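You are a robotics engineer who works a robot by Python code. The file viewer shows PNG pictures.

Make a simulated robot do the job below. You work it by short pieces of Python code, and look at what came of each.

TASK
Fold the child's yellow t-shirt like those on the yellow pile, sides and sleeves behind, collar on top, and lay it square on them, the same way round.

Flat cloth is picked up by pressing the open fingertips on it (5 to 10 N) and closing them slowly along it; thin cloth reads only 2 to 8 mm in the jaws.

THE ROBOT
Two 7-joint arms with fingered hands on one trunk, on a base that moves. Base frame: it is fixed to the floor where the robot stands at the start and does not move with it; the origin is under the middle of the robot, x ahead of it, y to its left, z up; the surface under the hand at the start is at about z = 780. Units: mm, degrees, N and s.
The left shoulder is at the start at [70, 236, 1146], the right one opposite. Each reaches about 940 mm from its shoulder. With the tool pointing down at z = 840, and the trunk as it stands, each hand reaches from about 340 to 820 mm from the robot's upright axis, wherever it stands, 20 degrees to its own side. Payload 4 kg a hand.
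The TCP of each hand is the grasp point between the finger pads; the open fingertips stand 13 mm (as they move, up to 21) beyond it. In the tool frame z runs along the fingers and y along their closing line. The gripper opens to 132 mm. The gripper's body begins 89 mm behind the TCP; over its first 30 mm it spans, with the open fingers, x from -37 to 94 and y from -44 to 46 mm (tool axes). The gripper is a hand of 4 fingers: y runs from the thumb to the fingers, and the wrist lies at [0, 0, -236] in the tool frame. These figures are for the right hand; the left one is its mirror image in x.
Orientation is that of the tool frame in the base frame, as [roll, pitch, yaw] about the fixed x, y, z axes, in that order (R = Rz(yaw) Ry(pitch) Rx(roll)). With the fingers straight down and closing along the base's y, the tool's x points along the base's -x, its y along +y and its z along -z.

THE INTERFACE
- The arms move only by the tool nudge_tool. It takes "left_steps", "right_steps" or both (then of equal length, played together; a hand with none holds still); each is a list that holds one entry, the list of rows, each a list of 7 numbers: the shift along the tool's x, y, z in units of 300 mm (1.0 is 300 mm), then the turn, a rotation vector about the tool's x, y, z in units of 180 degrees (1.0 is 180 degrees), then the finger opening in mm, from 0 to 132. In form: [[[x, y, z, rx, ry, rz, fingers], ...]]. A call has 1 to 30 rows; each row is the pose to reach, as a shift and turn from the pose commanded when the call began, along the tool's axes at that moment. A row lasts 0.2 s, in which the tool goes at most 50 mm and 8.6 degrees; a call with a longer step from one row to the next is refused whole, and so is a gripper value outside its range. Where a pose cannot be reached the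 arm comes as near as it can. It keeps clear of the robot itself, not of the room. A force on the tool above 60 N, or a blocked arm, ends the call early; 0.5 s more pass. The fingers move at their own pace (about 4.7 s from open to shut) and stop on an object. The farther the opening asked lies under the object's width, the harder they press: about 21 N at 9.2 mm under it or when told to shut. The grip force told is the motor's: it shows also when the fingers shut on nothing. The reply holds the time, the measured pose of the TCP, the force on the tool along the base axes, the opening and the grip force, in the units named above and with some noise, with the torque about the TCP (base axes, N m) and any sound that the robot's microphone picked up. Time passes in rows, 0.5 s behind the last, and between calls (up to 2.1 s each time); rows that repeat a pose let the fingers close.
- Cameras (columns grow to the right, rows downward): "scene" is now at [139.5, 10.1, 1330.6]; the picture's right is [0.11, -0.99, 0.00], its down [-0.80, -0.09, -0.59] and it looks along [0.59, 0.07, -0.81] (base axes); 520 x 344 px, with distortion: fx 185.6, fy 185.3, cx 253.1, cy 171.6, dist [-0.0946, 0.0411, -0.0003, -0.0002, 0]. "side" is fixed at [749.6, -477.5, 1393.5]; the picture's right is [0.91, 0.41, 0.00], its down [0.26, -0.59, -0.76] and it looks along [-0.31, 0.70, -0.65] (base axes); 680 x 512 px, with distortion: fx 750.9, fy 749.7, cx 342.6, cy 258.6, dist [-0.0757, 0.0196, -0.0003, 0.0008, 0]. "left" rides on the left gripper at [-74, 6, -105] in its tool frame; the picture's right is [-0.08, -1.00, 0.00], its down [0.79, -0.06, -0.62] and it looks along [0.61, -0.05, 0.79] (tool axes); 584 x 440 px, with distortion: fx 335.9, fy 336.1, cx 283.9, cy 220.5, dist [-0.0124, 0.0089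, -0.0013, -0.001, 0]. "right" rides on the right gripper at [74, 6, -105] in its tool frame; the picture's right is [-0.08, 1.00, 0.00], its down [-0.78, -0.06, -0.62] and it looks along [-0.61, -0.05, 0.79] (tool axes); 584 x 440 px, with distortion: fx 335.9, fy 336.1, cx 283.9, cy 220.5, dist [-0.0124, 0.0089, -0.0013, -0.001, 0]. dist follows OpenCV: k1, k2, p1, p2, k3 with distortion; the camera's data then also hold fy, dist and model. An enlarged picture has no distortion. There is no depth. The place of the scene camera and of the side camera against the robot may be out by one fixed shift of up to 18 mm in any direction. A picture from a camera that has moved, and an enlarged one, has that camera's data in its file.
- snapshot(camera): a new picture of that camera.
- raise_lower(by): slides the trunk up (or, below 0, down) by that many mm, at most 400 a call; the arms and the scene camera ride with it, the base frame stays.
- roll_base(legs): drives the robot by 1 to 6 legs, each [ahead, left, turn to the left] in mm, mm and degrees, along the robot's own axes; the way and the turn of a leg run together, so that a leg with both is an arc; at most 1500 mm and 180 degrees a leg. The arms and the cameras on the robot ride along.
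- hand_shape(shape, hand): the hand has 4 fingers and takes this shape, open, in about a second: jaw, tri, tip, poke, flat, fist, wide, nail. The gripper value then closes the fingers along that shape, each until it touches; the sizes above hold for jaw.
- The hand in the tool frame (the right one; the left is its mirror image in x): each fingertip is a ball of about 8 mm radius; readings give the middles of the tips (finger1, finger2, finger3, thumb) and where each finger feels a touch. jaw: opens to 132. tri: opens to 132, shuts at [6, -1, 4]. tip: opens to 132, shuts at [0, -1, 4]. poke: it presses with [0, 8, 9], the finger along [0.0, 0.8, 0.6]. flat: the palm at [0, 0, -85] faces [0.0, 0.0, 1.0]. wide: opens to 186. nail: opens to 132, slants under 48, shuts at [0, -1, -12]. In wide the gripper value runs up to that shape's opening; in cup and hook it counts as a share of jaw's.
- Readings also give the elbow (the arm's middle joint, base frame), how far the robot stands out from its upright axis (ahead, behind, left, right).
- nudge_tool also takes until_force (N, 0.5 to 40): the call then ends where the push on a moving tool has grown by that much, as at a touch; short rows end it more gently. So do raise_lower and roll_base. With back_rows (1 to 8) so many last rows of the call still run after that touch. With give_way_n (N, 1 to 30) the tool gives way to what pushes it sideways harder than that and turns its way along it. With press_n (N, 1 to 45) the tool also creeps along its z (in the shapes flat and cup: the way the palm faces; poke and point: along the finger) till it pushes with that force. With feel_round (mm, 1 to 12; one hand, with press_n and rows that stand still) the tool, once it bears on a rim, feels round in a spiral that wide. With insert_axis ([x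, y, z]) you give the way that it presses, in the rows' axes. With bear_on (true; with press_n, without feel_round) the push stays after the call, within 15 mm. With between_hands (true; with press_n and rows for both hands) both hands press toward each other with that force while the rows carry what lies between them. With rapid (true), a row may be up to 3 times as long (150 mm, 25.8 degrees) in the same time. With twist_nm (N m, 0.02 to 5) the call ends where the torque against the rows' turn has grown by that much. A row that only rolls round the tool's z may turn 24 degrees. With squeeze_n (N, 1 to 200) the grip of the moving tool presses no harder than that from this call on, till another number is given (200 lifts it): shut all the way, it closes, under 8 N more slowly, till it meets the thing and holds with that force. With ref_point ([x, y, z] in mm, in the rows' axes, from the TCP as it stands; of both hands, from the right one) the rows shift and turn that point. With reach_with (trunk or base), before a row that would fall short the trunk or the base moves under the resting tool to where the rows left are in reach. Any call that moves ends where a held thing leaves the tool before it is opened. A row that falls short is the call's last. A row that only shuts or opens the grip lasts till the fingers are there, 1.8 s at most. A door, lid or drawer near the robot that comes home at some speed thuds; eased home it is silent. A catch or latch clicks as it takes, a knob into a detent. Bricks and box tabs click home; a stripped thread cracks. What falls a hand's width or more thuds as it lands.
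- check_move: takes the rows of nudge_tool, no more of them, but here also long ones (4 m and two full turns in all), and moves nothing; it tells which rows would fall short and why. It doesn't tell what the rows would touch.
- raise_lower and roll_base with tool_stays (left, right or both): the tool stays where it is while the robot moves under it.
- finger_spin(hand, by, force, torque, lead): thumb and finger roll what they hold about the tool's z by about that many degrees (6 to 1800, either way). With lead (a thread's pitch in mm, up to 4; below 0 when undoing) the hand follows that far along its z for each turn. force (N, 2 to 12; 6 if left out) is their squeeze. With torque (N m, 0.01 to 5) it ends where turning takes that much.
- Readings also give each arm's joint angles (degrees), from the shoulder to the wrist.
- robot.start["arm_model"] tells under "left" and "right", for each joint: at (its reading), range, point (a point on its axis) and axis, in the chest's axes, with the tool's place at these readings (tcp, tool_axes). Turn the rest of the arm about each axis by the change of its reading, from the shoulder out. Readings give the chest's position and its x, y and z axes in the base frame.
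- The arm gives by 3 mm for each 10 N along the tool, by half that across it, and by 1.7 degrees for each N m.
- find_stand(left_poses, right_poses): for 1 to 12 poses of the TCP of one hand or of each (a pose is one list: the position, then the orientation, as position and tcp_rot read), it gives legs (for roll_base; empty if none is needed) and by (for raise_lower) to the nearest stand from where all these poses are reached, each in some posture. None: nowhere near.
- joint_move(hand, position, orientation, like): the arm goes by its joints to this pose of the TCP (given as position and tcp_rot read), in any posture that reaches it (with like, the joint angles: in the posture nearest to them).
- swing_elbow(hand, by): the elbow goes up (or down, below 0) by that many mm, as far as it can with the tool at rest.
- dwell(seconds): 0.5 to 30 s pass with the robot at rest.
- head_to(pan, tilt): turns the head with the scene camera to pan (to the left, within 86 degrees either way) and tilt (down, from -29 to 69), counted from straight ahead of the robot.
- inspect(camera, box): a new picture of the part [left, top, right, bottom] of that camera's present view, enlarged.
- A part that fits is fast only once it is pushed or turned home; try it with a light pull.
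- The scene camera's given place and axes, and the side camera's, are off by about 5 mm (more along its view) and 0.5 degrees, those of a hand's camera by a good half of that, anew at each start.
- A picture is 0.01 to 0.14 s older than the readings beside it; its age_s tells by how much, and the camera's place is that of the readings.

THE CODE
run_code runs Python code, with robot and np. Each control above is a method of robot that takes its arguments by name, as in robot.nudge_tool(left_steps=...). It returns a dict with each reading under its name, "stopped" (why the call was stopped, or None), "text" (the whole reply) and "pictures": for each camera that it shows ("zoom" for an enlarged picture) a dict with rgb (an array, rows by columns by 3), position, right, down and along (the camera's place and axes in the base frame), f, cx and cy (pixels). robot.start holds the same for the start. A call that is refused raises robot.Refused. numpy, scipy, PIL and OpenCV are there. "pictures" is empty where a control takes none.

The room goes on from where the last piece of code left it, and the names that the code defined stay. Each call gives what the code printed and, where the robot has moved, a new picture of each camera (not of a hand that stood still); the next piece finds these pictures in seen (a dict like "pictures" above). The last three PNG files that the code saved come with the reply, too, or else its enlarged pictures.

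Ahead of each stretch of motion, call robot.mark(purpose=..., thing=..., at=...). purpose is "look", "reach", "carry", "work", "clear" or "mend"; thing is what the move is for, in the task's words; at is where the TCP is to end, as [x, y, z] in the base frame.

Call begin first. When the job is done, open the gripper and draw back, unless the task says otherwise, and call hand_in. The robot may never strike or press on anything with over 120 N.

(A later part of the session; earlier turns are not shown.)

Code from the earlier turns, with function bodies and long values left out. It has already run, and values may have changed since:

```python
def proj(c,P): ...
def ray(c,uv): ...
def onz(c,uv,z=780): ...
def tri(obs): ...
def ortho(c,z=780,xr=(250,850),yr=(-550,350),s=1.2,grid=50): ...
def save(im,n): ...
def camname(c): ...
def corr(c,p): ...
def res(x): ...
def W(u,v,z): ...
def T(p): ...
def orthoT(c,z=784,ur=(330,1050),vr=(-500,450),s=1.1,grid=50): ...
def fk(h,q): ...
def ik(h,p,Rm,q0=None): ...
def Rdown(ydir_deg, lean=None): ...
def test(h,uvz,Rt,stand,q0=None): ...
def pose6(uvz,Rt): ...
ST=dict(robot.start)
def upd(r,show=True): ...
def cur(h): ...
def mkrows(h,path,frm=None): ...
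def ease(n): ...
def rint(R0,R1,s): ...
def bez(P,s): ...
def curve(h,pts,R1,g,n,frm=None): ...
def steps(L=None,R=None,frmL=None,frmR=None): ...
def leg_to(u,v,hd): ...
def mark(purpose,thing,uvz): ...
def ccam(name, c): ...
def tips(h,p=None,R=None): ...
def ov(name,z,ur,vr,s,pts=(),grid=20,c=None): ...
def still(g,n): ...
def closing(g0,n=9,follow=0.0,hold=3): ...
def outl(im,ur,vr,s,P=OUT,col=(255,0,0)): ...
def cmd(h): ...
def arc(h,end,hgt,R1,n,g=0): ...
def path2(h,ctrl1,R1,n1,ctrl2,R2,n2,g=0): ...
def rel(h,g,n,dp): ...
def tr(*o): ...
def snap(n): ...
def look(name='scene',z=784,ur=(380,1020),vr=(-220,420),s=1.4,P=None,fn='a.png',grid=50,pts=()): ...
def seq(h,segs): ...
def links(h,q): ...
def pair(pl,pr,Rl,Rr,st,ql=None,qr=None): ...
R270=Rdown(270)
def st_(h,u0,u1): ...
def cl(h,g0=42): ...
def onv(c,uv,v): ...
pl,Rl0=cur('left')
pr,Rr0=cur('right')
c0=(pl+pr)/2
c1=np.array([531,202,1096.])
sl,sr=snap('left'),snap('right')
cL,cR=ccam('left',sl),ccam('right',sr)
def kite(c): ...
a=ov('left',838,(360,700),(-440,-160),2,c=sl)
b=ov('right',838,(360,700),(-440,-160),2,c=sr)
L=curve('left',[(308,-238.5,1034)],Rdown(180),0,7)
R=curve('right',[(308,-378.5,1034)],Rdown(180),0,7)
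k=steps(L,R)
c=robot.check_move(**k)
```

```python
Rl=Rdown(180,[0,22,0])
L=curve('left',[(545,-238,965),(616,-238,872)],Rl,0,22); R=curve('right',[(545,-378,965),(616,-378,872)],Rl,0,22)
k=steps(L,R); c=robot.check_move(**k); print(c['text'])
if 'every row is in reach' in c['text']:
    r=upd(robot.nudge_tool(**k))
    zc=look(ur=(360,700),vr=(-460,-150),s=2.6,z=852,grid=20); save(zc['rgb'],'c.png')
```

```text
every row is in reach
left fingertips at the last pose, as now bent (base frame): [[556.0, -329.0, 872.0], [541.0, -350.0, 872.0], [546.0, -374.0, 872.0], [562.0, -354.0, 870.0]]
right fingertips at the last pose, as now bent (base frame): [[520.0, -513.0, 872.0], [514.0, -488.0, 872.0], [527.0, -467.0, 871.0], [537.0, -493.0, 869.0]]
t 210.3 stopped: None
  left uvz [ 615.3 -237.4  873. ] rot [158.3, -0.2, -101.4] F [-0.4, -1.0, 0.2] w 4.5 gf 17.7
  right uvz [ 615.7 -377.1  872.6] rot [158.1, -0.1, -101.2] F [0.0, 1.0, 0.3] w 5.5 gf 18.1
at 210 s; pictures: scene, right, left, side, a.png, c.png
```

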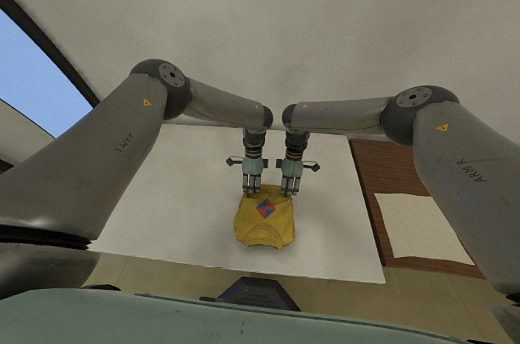

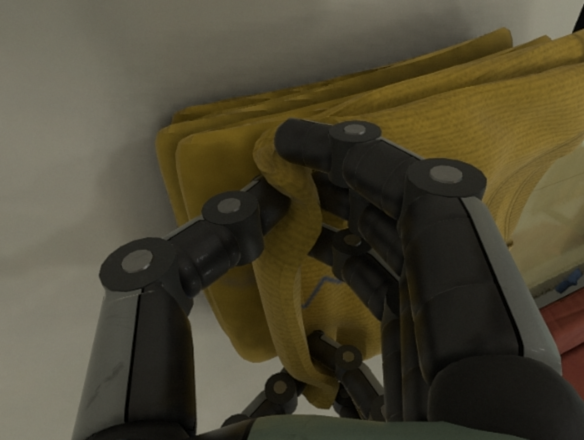

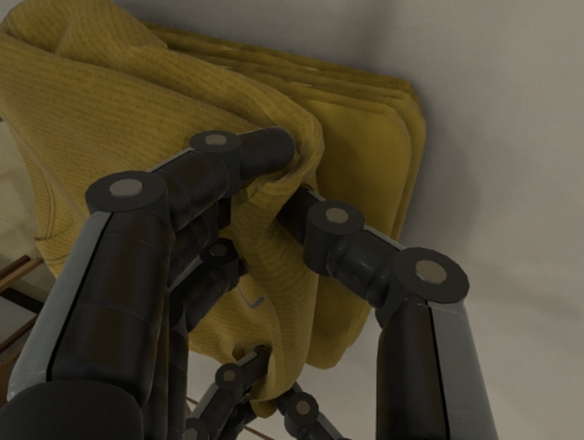

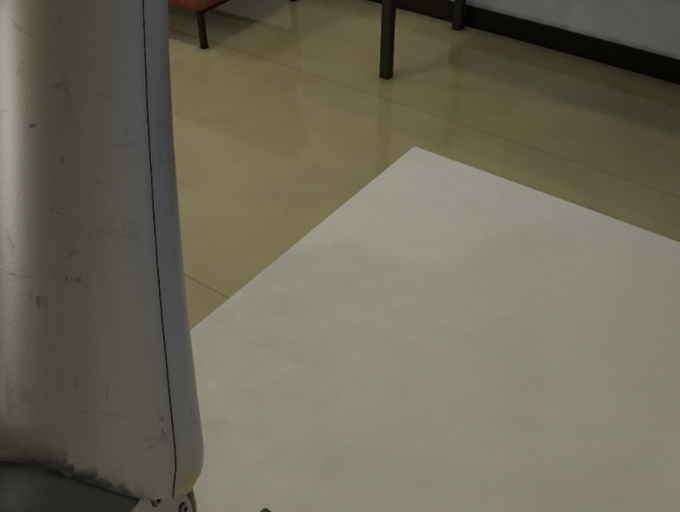

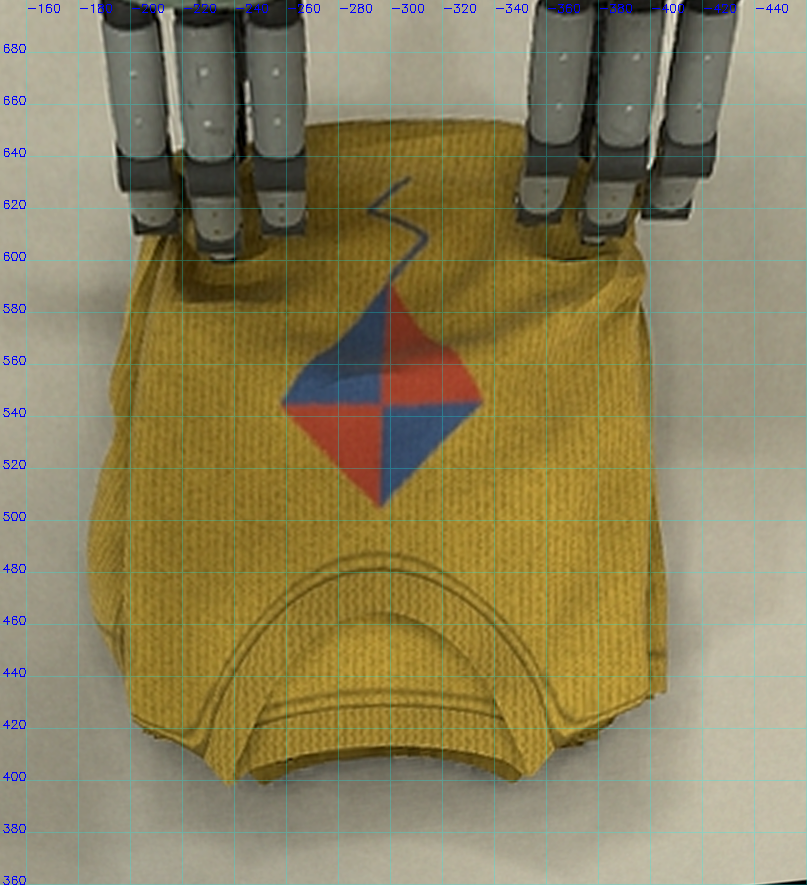

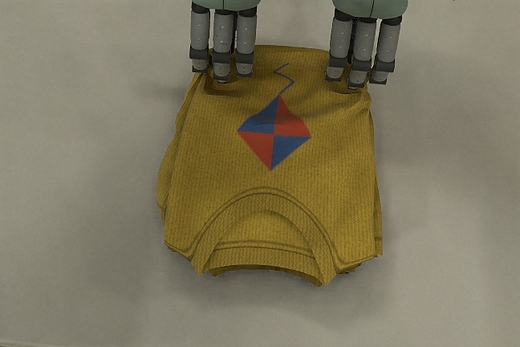

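```python
def fin(h,v):
    return seq(h,[([(624,v,868)],Rdown(180,[0,23,0]),0,5),([(628,v,874)],Rdown(180,[0,19,0]),44,9),([(660,v,880),(684,v,884),(690,v,940)],Rdown(180,[0,4,0]),60,13)])
L=fin('left',-242); R=fin('right',-381)
k=steps(L,R); c=robot.check_move(**k); print(c['text'])
if 'every row is in reach' in c['text']:
    mark('clear',"folded yellow t-shirt: let go on the pile",(690,-242,940))
    r=upd(robot.nudge_tool(**k))
    zc=look(ur=(360,700),vr=(-460,-150),s=2.6,z=858,grid=20); save(zc['rgb'],'c.png')
```

```text
every row is in reach
left fingertips at the last pose, as now bent (base frame): [[629.0, -349.0, 937.0], [613.0, -369.0, 934.0], [619.0, -394.0, 937.0], [635.0, -374.0, 938.0]]
right fingertips at the last pose, as now bent (base frame): [[593.0, -531.0, 938.0], [587.0, -507.0, 935.0], [599.0, -486.0, 936.0], [609.0, -511.0, 939.0]]
t 216.5 stopped: None
  left uvz [ 689.9 -241.4  939.3] rot [175.7, 0.2, -101.2] F [-0.2, 0.2, -0.1] w 59.6 gf 0.1
  right uvz [ 689.7 -382.2  940. ] rot [175.8, 0.4, -101.2] F [0.0, -0.3, -0.2] w 59.4 gf 0.0
at 216 s; pictures: scene, right, left, side, a.png, c.png
```

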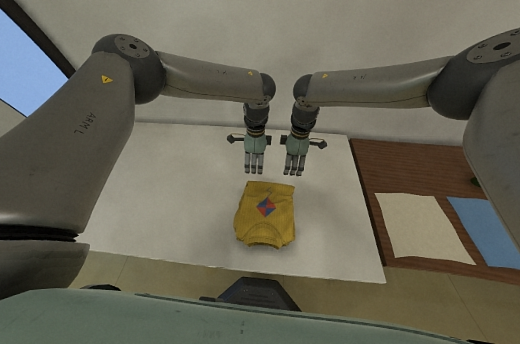

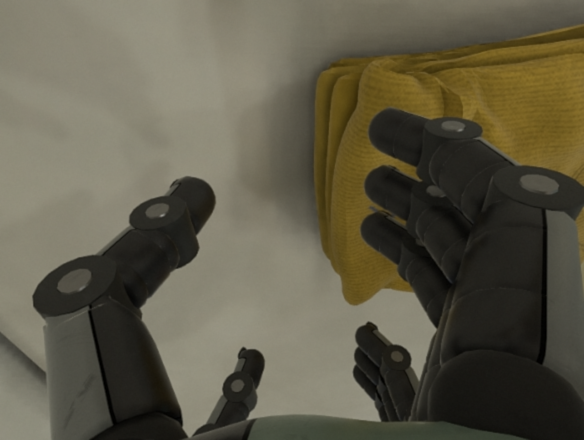

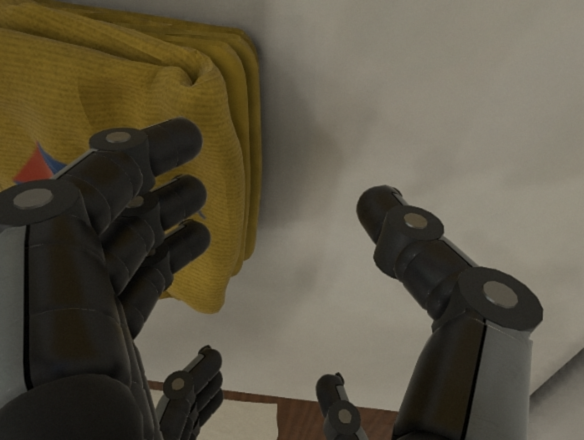

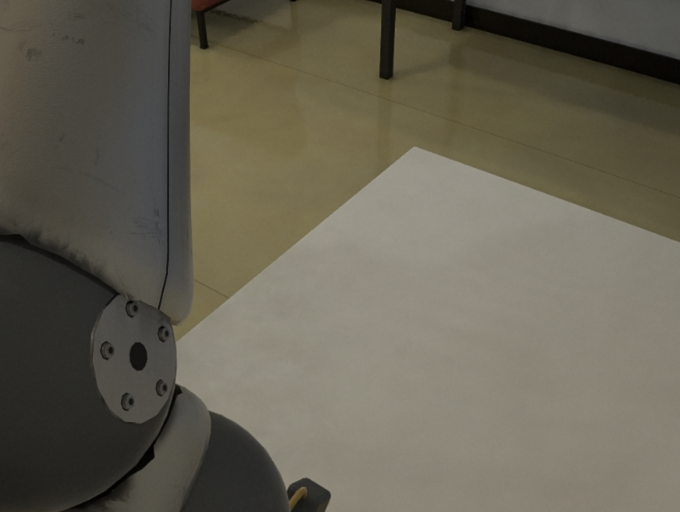

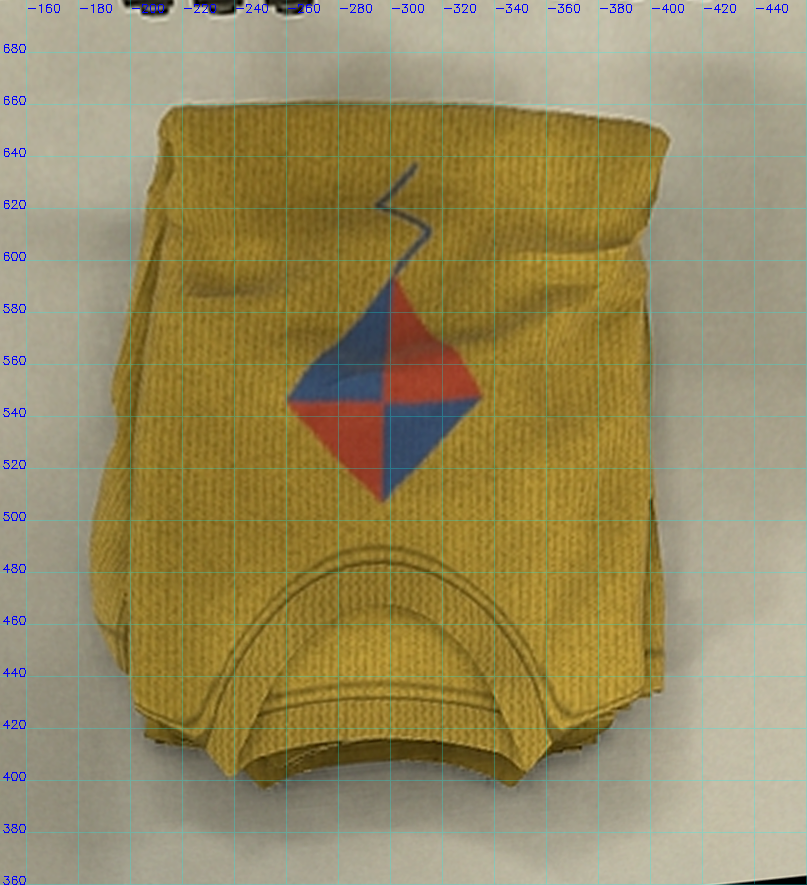

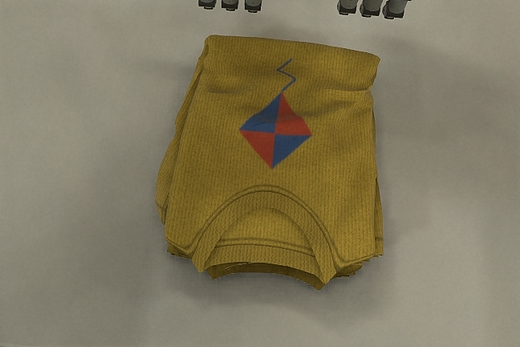

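```python
sl,sr=snap('left'),snap('right'); cL,cR=ccam('left',sl),ccam('right',sr); cC=ccam('scene',zc)
print('nose R corner',tr((cL,(212,312)),(cR,(372,62)),(cC,(379,57))))
print('nose L corner',tr((cL,(208,58)),(cR,(355,303)),(cC,(208,36))))
print('kite tip',tr((cL,(38,142)),(cC,(311,135))),tr((cL,(38,142)),(cC,(239,128))))
a=ov('left',865,(500,720),(-440,-160),2,c=sl); b=ov('right',865,(500,720),(-440,-160),2,c=sr); save(np.hstack([a,b]),'a.png')
save(np.hstack([robot.inspect(camera='left',box=[0,0,300,330])['pictures']['zoom']['rgb'],robot.inspect(camera='right',box=[284,0,584,330])['pictures']['zoom']['rgb']]),'b.png')
save(robot.inspect(camera='scene',box=[222,172,308,258])['pictures']['zoom']['rgb'],'c.png')
```

```text
nose R corner (array([ 639. , -406.8,  872. ]), [array([ 0.4, -0.6]), array([-1.3,  5.5]), array([2.6, 0.9])])
nose L corner (array([ 642.9, -213.6,  872.9]), [array([-7.7,  9. ]), array([-7.8,  1.8]), array([-2.5,  3.1])])
kite tip (array([ 534.2, -305.8,  856.8]), [array([23.1, 44.1]), array([-29. ,   9.5])]) (array([ 542.1, -262.9,  871.4]), [array([-2.5, -3.7]), array([ 2.1, -0.8])])
at 216 s; pictures: a.png, b.png, c.png
```

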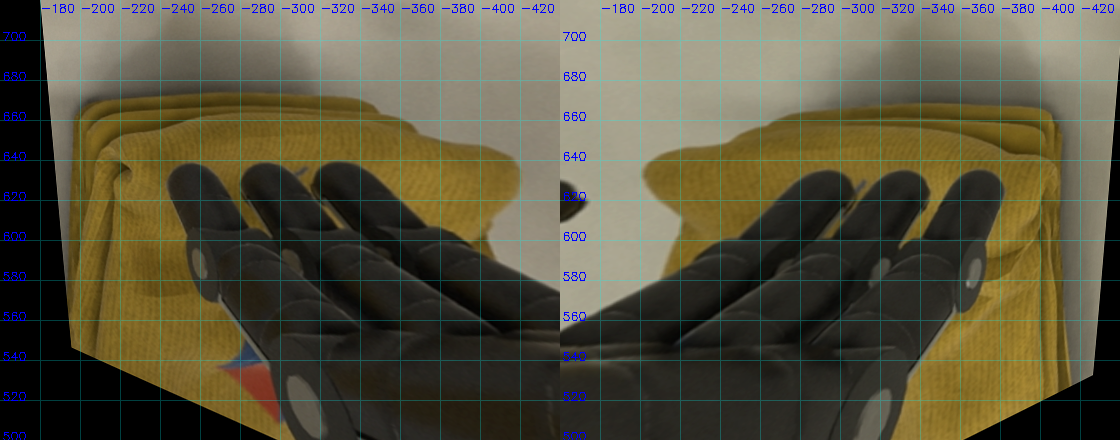

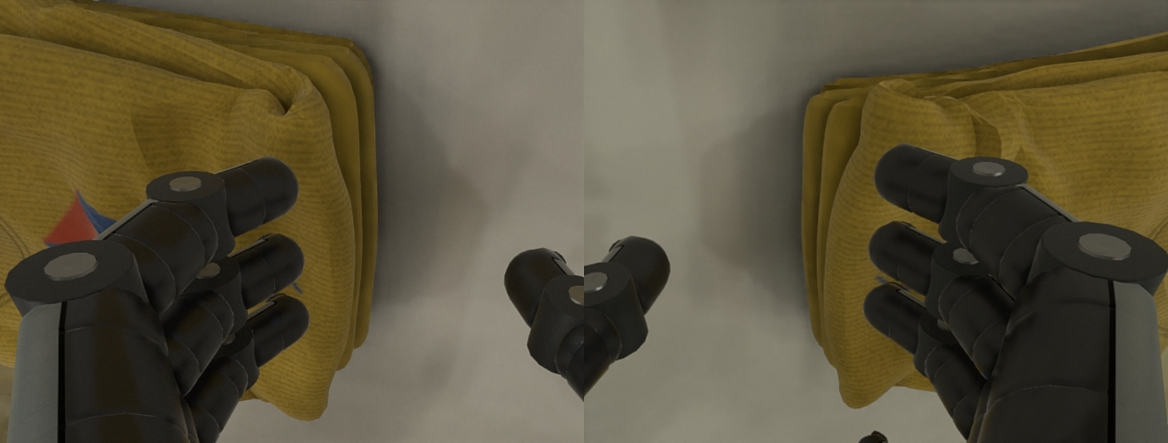

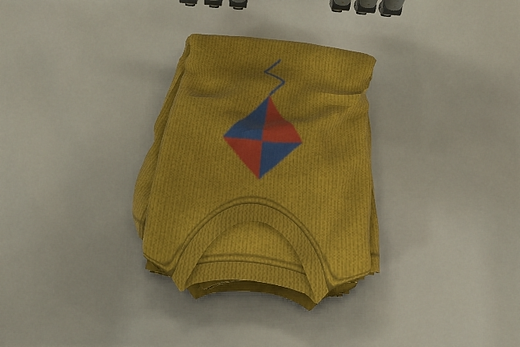

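```python
mark('work',"folded yellow t-shirt: pat the folded end flat",(667,-238,862))
def pat(h,v,z): return seq(h,[([(664,v,915),(664,v,z+8),(668,v,z)],Rdown(180),60,9),([(668,v,z)],Rdown(180),60,2),([(668,v,915)],Rdown(180),60,5)])
L=pat('left',-239,862); R=pat('right',-376,860)
k=steps(L,R); c=robot.check_move(**k); print(c['text'])
if 'every row is in reach' in c['text']:
    r=upd(robot.nudge_tool(**k))
    mark('reach',"folded yellow t-shirt: its left side",(484,-122,860))
    L=curve('left',[(600,-130,935),(484,-118,925),(484,-120,861)],R270,64,20); R=curve('right',[(640,-420,990),(540,-520,1010)],Rdown(180),132,20)
    k=steps(L,R); c=robot.check_move(**k); print(c['text'])
    if 'every row is in reach' in c['text']:
        r=upd(robot.nudge_tool(**k))
    zc=look(ur=(360,700),vr=(-460,-110),s=2.6,z=860,grid=20); save(zc['rgb'],'c.png')
```

```text
every row is in reach
left fingertips at the last pose, as now bent (base frame): [[576.0, -336.0, 910.0], [571.0, -358.0, 910.0], [567.0, -381.0, 910.0], [648.0, -374.0, 911.0]]
right fingertips at the last pose, as now bent (base frame): [[539.0, -515.0, 910.0], [544.0, -492.0, 910.0], [549.0, -469.0, 910.0], [619.0, -507.0, 911.0]]
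t 220.1 stopped: None
  left uvz [ 667.9 -239.3  915.5] rot [180.0, -0.3, -101.5] F [0.0, 0.0, -0.3] w 60.1 gf 0.0
  right uvz [ 668.3 -376.3  915.2] rot [-179.8, -0.1, -101.5] F [0.0, -0.2, -0.1] w 59.4 gf 0.1
every row is in reach
left fingertips at the last pose, as now bent (base frame): [[421.0, -246.0, 856.0], [444.0, -250.0, 856.0], [466.0, -255.0, 856.0], [459.0, -174.0, 857.0]]
right fingertips at the last pose, as now bent (base frame): [[385.0, -630.0, 1004.0], [390.0, -608.0, 1005.0], [394.0, -585.0, 1005.0], [465.0, -623.0, 1006.0]]
t 224.4 stopped: None
  left uvz [ 483.4 -120.4  861.4] rot [-179.6, 0.0, -11.3] F [-0.2, 0.0, -0.2] w 63.1 gf 0.1
  right uvz [ 539.2 -519.1 1010.3] rot [180.0, 0.0, -101.6] F [0.2, -0.1, -0.1] w 131.7 gf 0.1
at 224 s; pictures: scene, right, left, side, a.png, c.png
```

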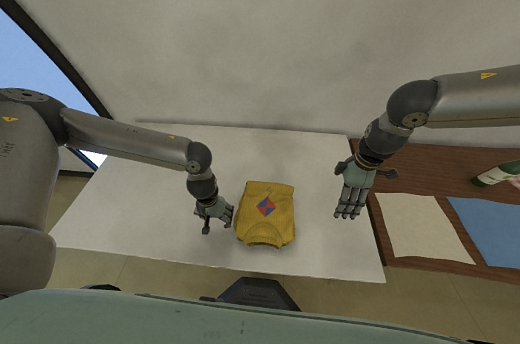

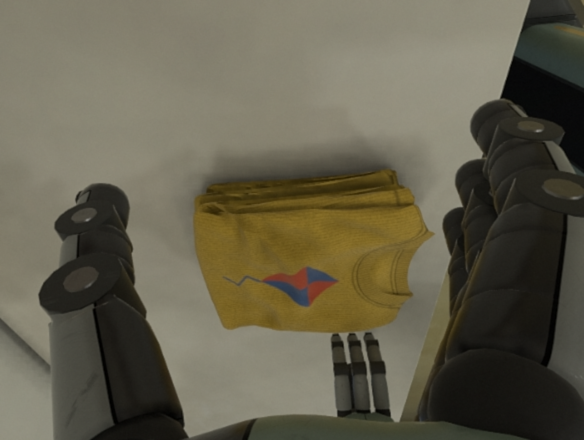

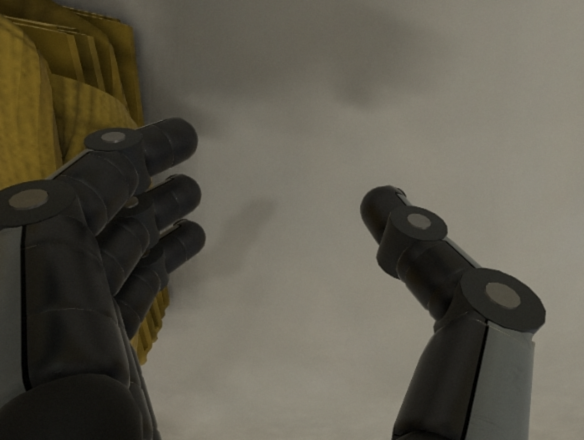

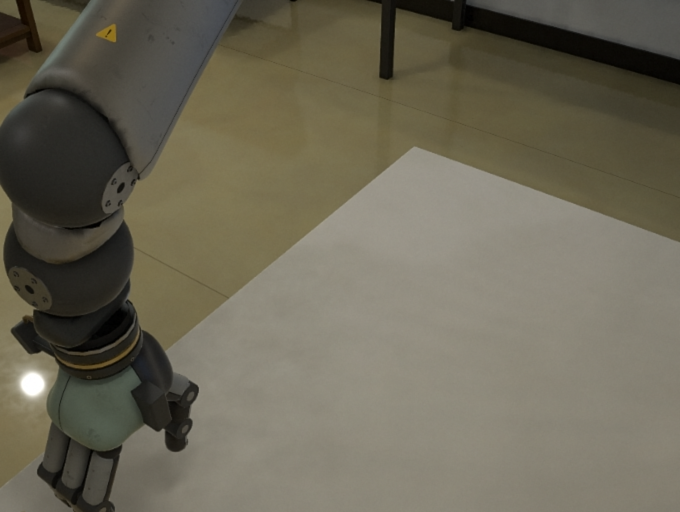

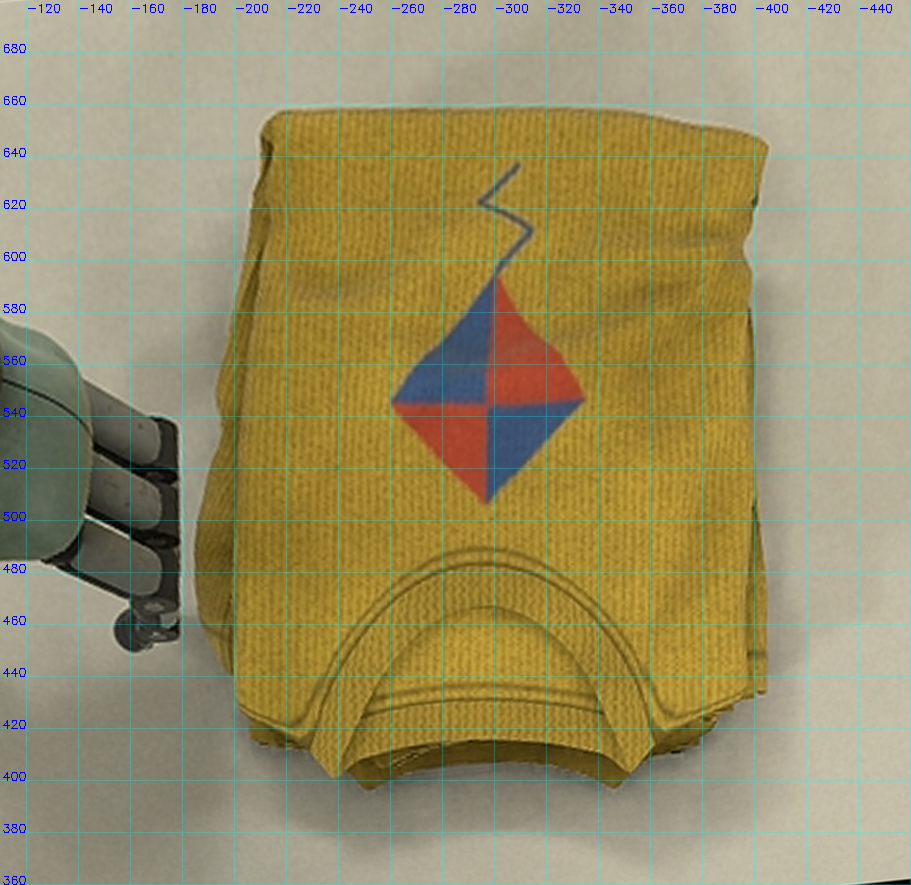

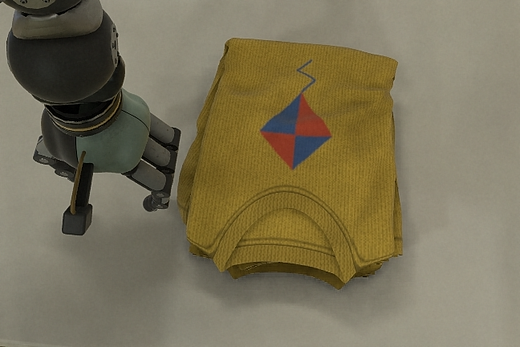

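```python
cL=ccam('left',snap('left')); cC=ccam('scene',zc)
print('bulge',tr((cL,(52,74)),(cC,(188,236))),[T(onz(cL,(133,128),z)) for z in (830,845,860)])
mark('work',"folded yellow t-shirt: push its left side flush",(482,-162,857))
L=seq('left',[([(482,-128,857),(482,-162,857)],R270,64,8),([(482,-125,860),(484,-100,900),(500,-70,1000)],R270,132,14)])
k=steps(L); c=robot.check_move(**k); print(c['text'])
if 'every row is in reach' in c['text']:
    r=upd(robot.nudge_tool(left_steps=[k['left_steps'][0][:8]]))
    mark('clear',"folded yellow t-shirt",(500,-70,1000))
    r=upd(robot.nudge_tool(**steps(L[8:])))
    zc=look(ur=(360,700),vr=(-460,-110),s=2.6,z=860,grid=20); save(zc['rgb'],'c.png')
```

```text
bulge (array([ 441.4, -200.8,  844.8]), [array([ -4.6, -23.3]), array([ 0.7, -7.5])]) [array([ 472.8, -184.6,  830. ]), array([ 466. , -178.2,  845. ]), array([ 459.2, -171.8,  860. ])]
every row is in reach
left fingertips at the last pose, as now bent (base frame): [[447.0, -201.0, 994.0], [469.0, -206.0, 994.0], [492.0, -210.0, 995.0], [485.0, -126.0, 995.0]]
t 226.4 stopped: None
  left uvz [ 482.  -161.   856.8] rot [179.9, 0.0, -11.3] F [-0.2, 1.6, 1.3] w 62.9 gf 0.1
  right uvz [ 539.3 -518.8 1010.4] rot [180.0, 0.0, -101.6] F [0.4, -0.1, 0.0] w 131.7 gf 0.0
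t 229.7 stopped: None
  left uvz [ 499.6  -70.4 1000.4] rot [179.9, 0.0, -11.4] F [-0.1, 0.1, 0.0] w 131.7 gf 0.2
  right uvz [ 539.5 -518.8 1010.4] rot [180.0, 0.0, -101.6] F [0.2, -0.3, 0.0] w 131.7 gf 0.0
at 230 s; pictures: scene, left, side, a.png, c.png
```

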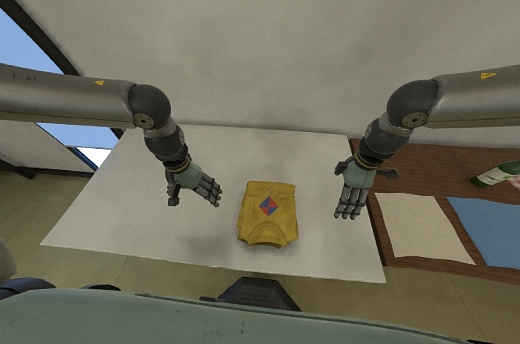

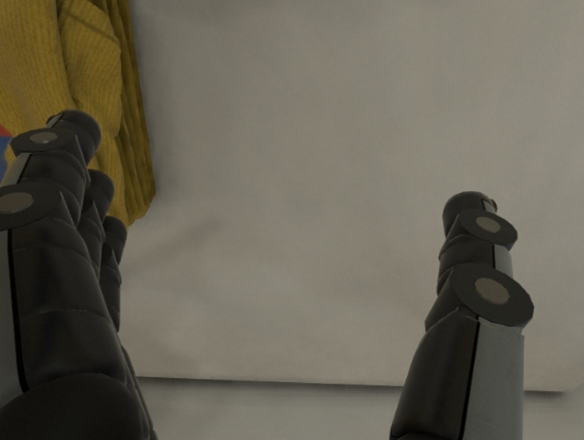

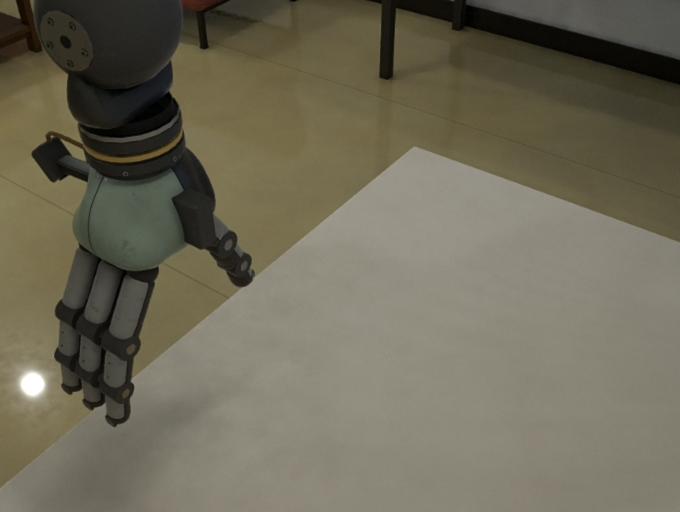

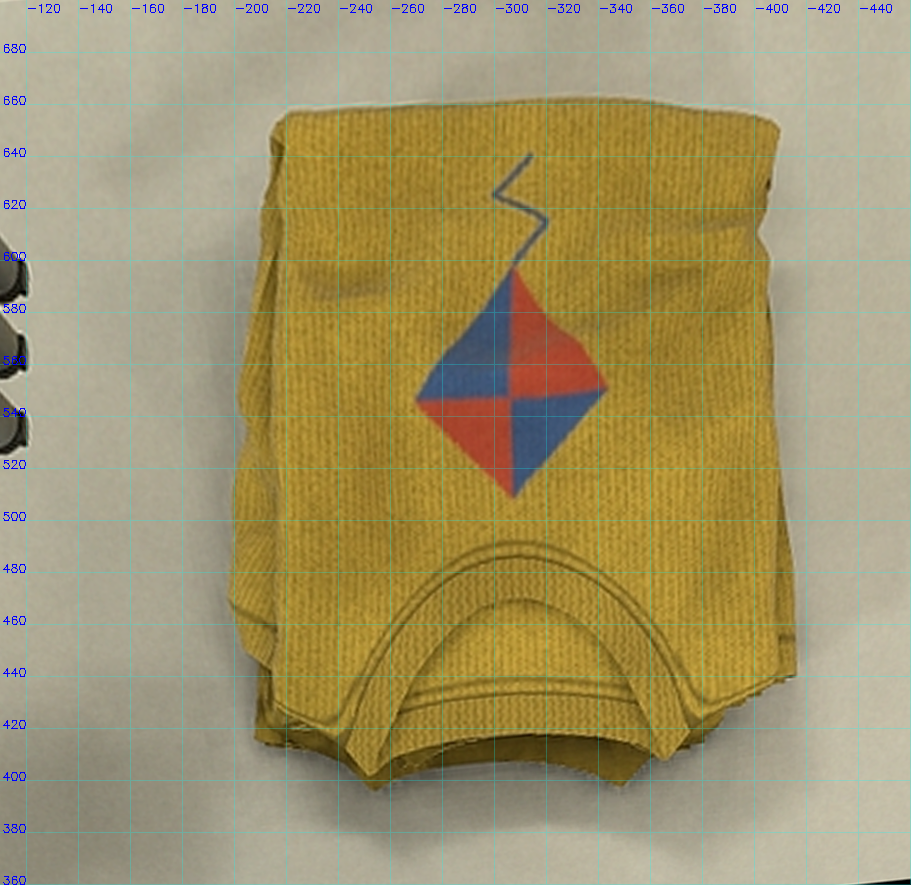

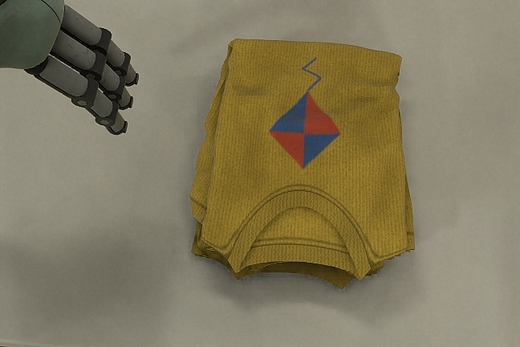

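```python
zR=robot.inspect(camera='right',box=[170,140,460,350])['pictures']['zoom']
cR=ccam('right',zR); save(np.hstack([ov('right',866,(380,690),(-440,-170),2,c=zR),ov('right',784,(380,690),(-440,-170),2,c=zR)]),'a.png'); save(zR['rgb'],'b.png')
```

```text
at 230 s; pictures: a.png, b.png
```

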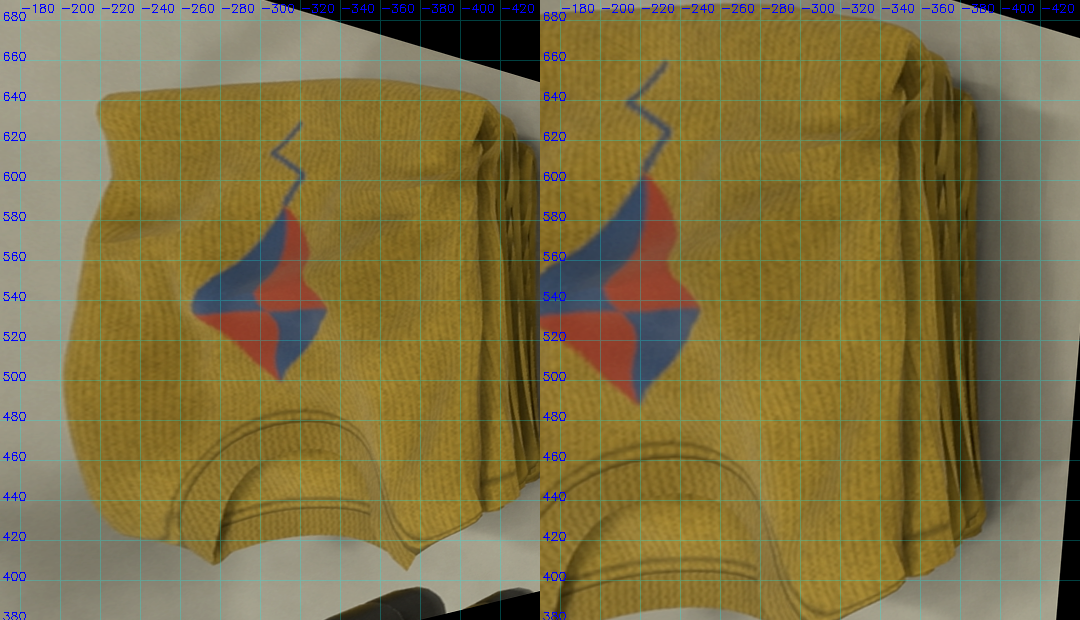

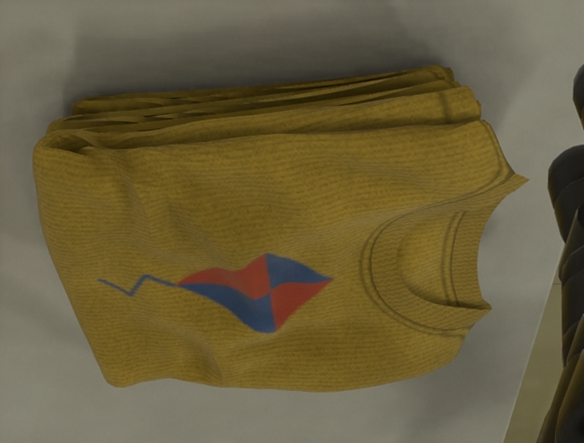

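Request:
hand_in()

```text
Handed in.
```

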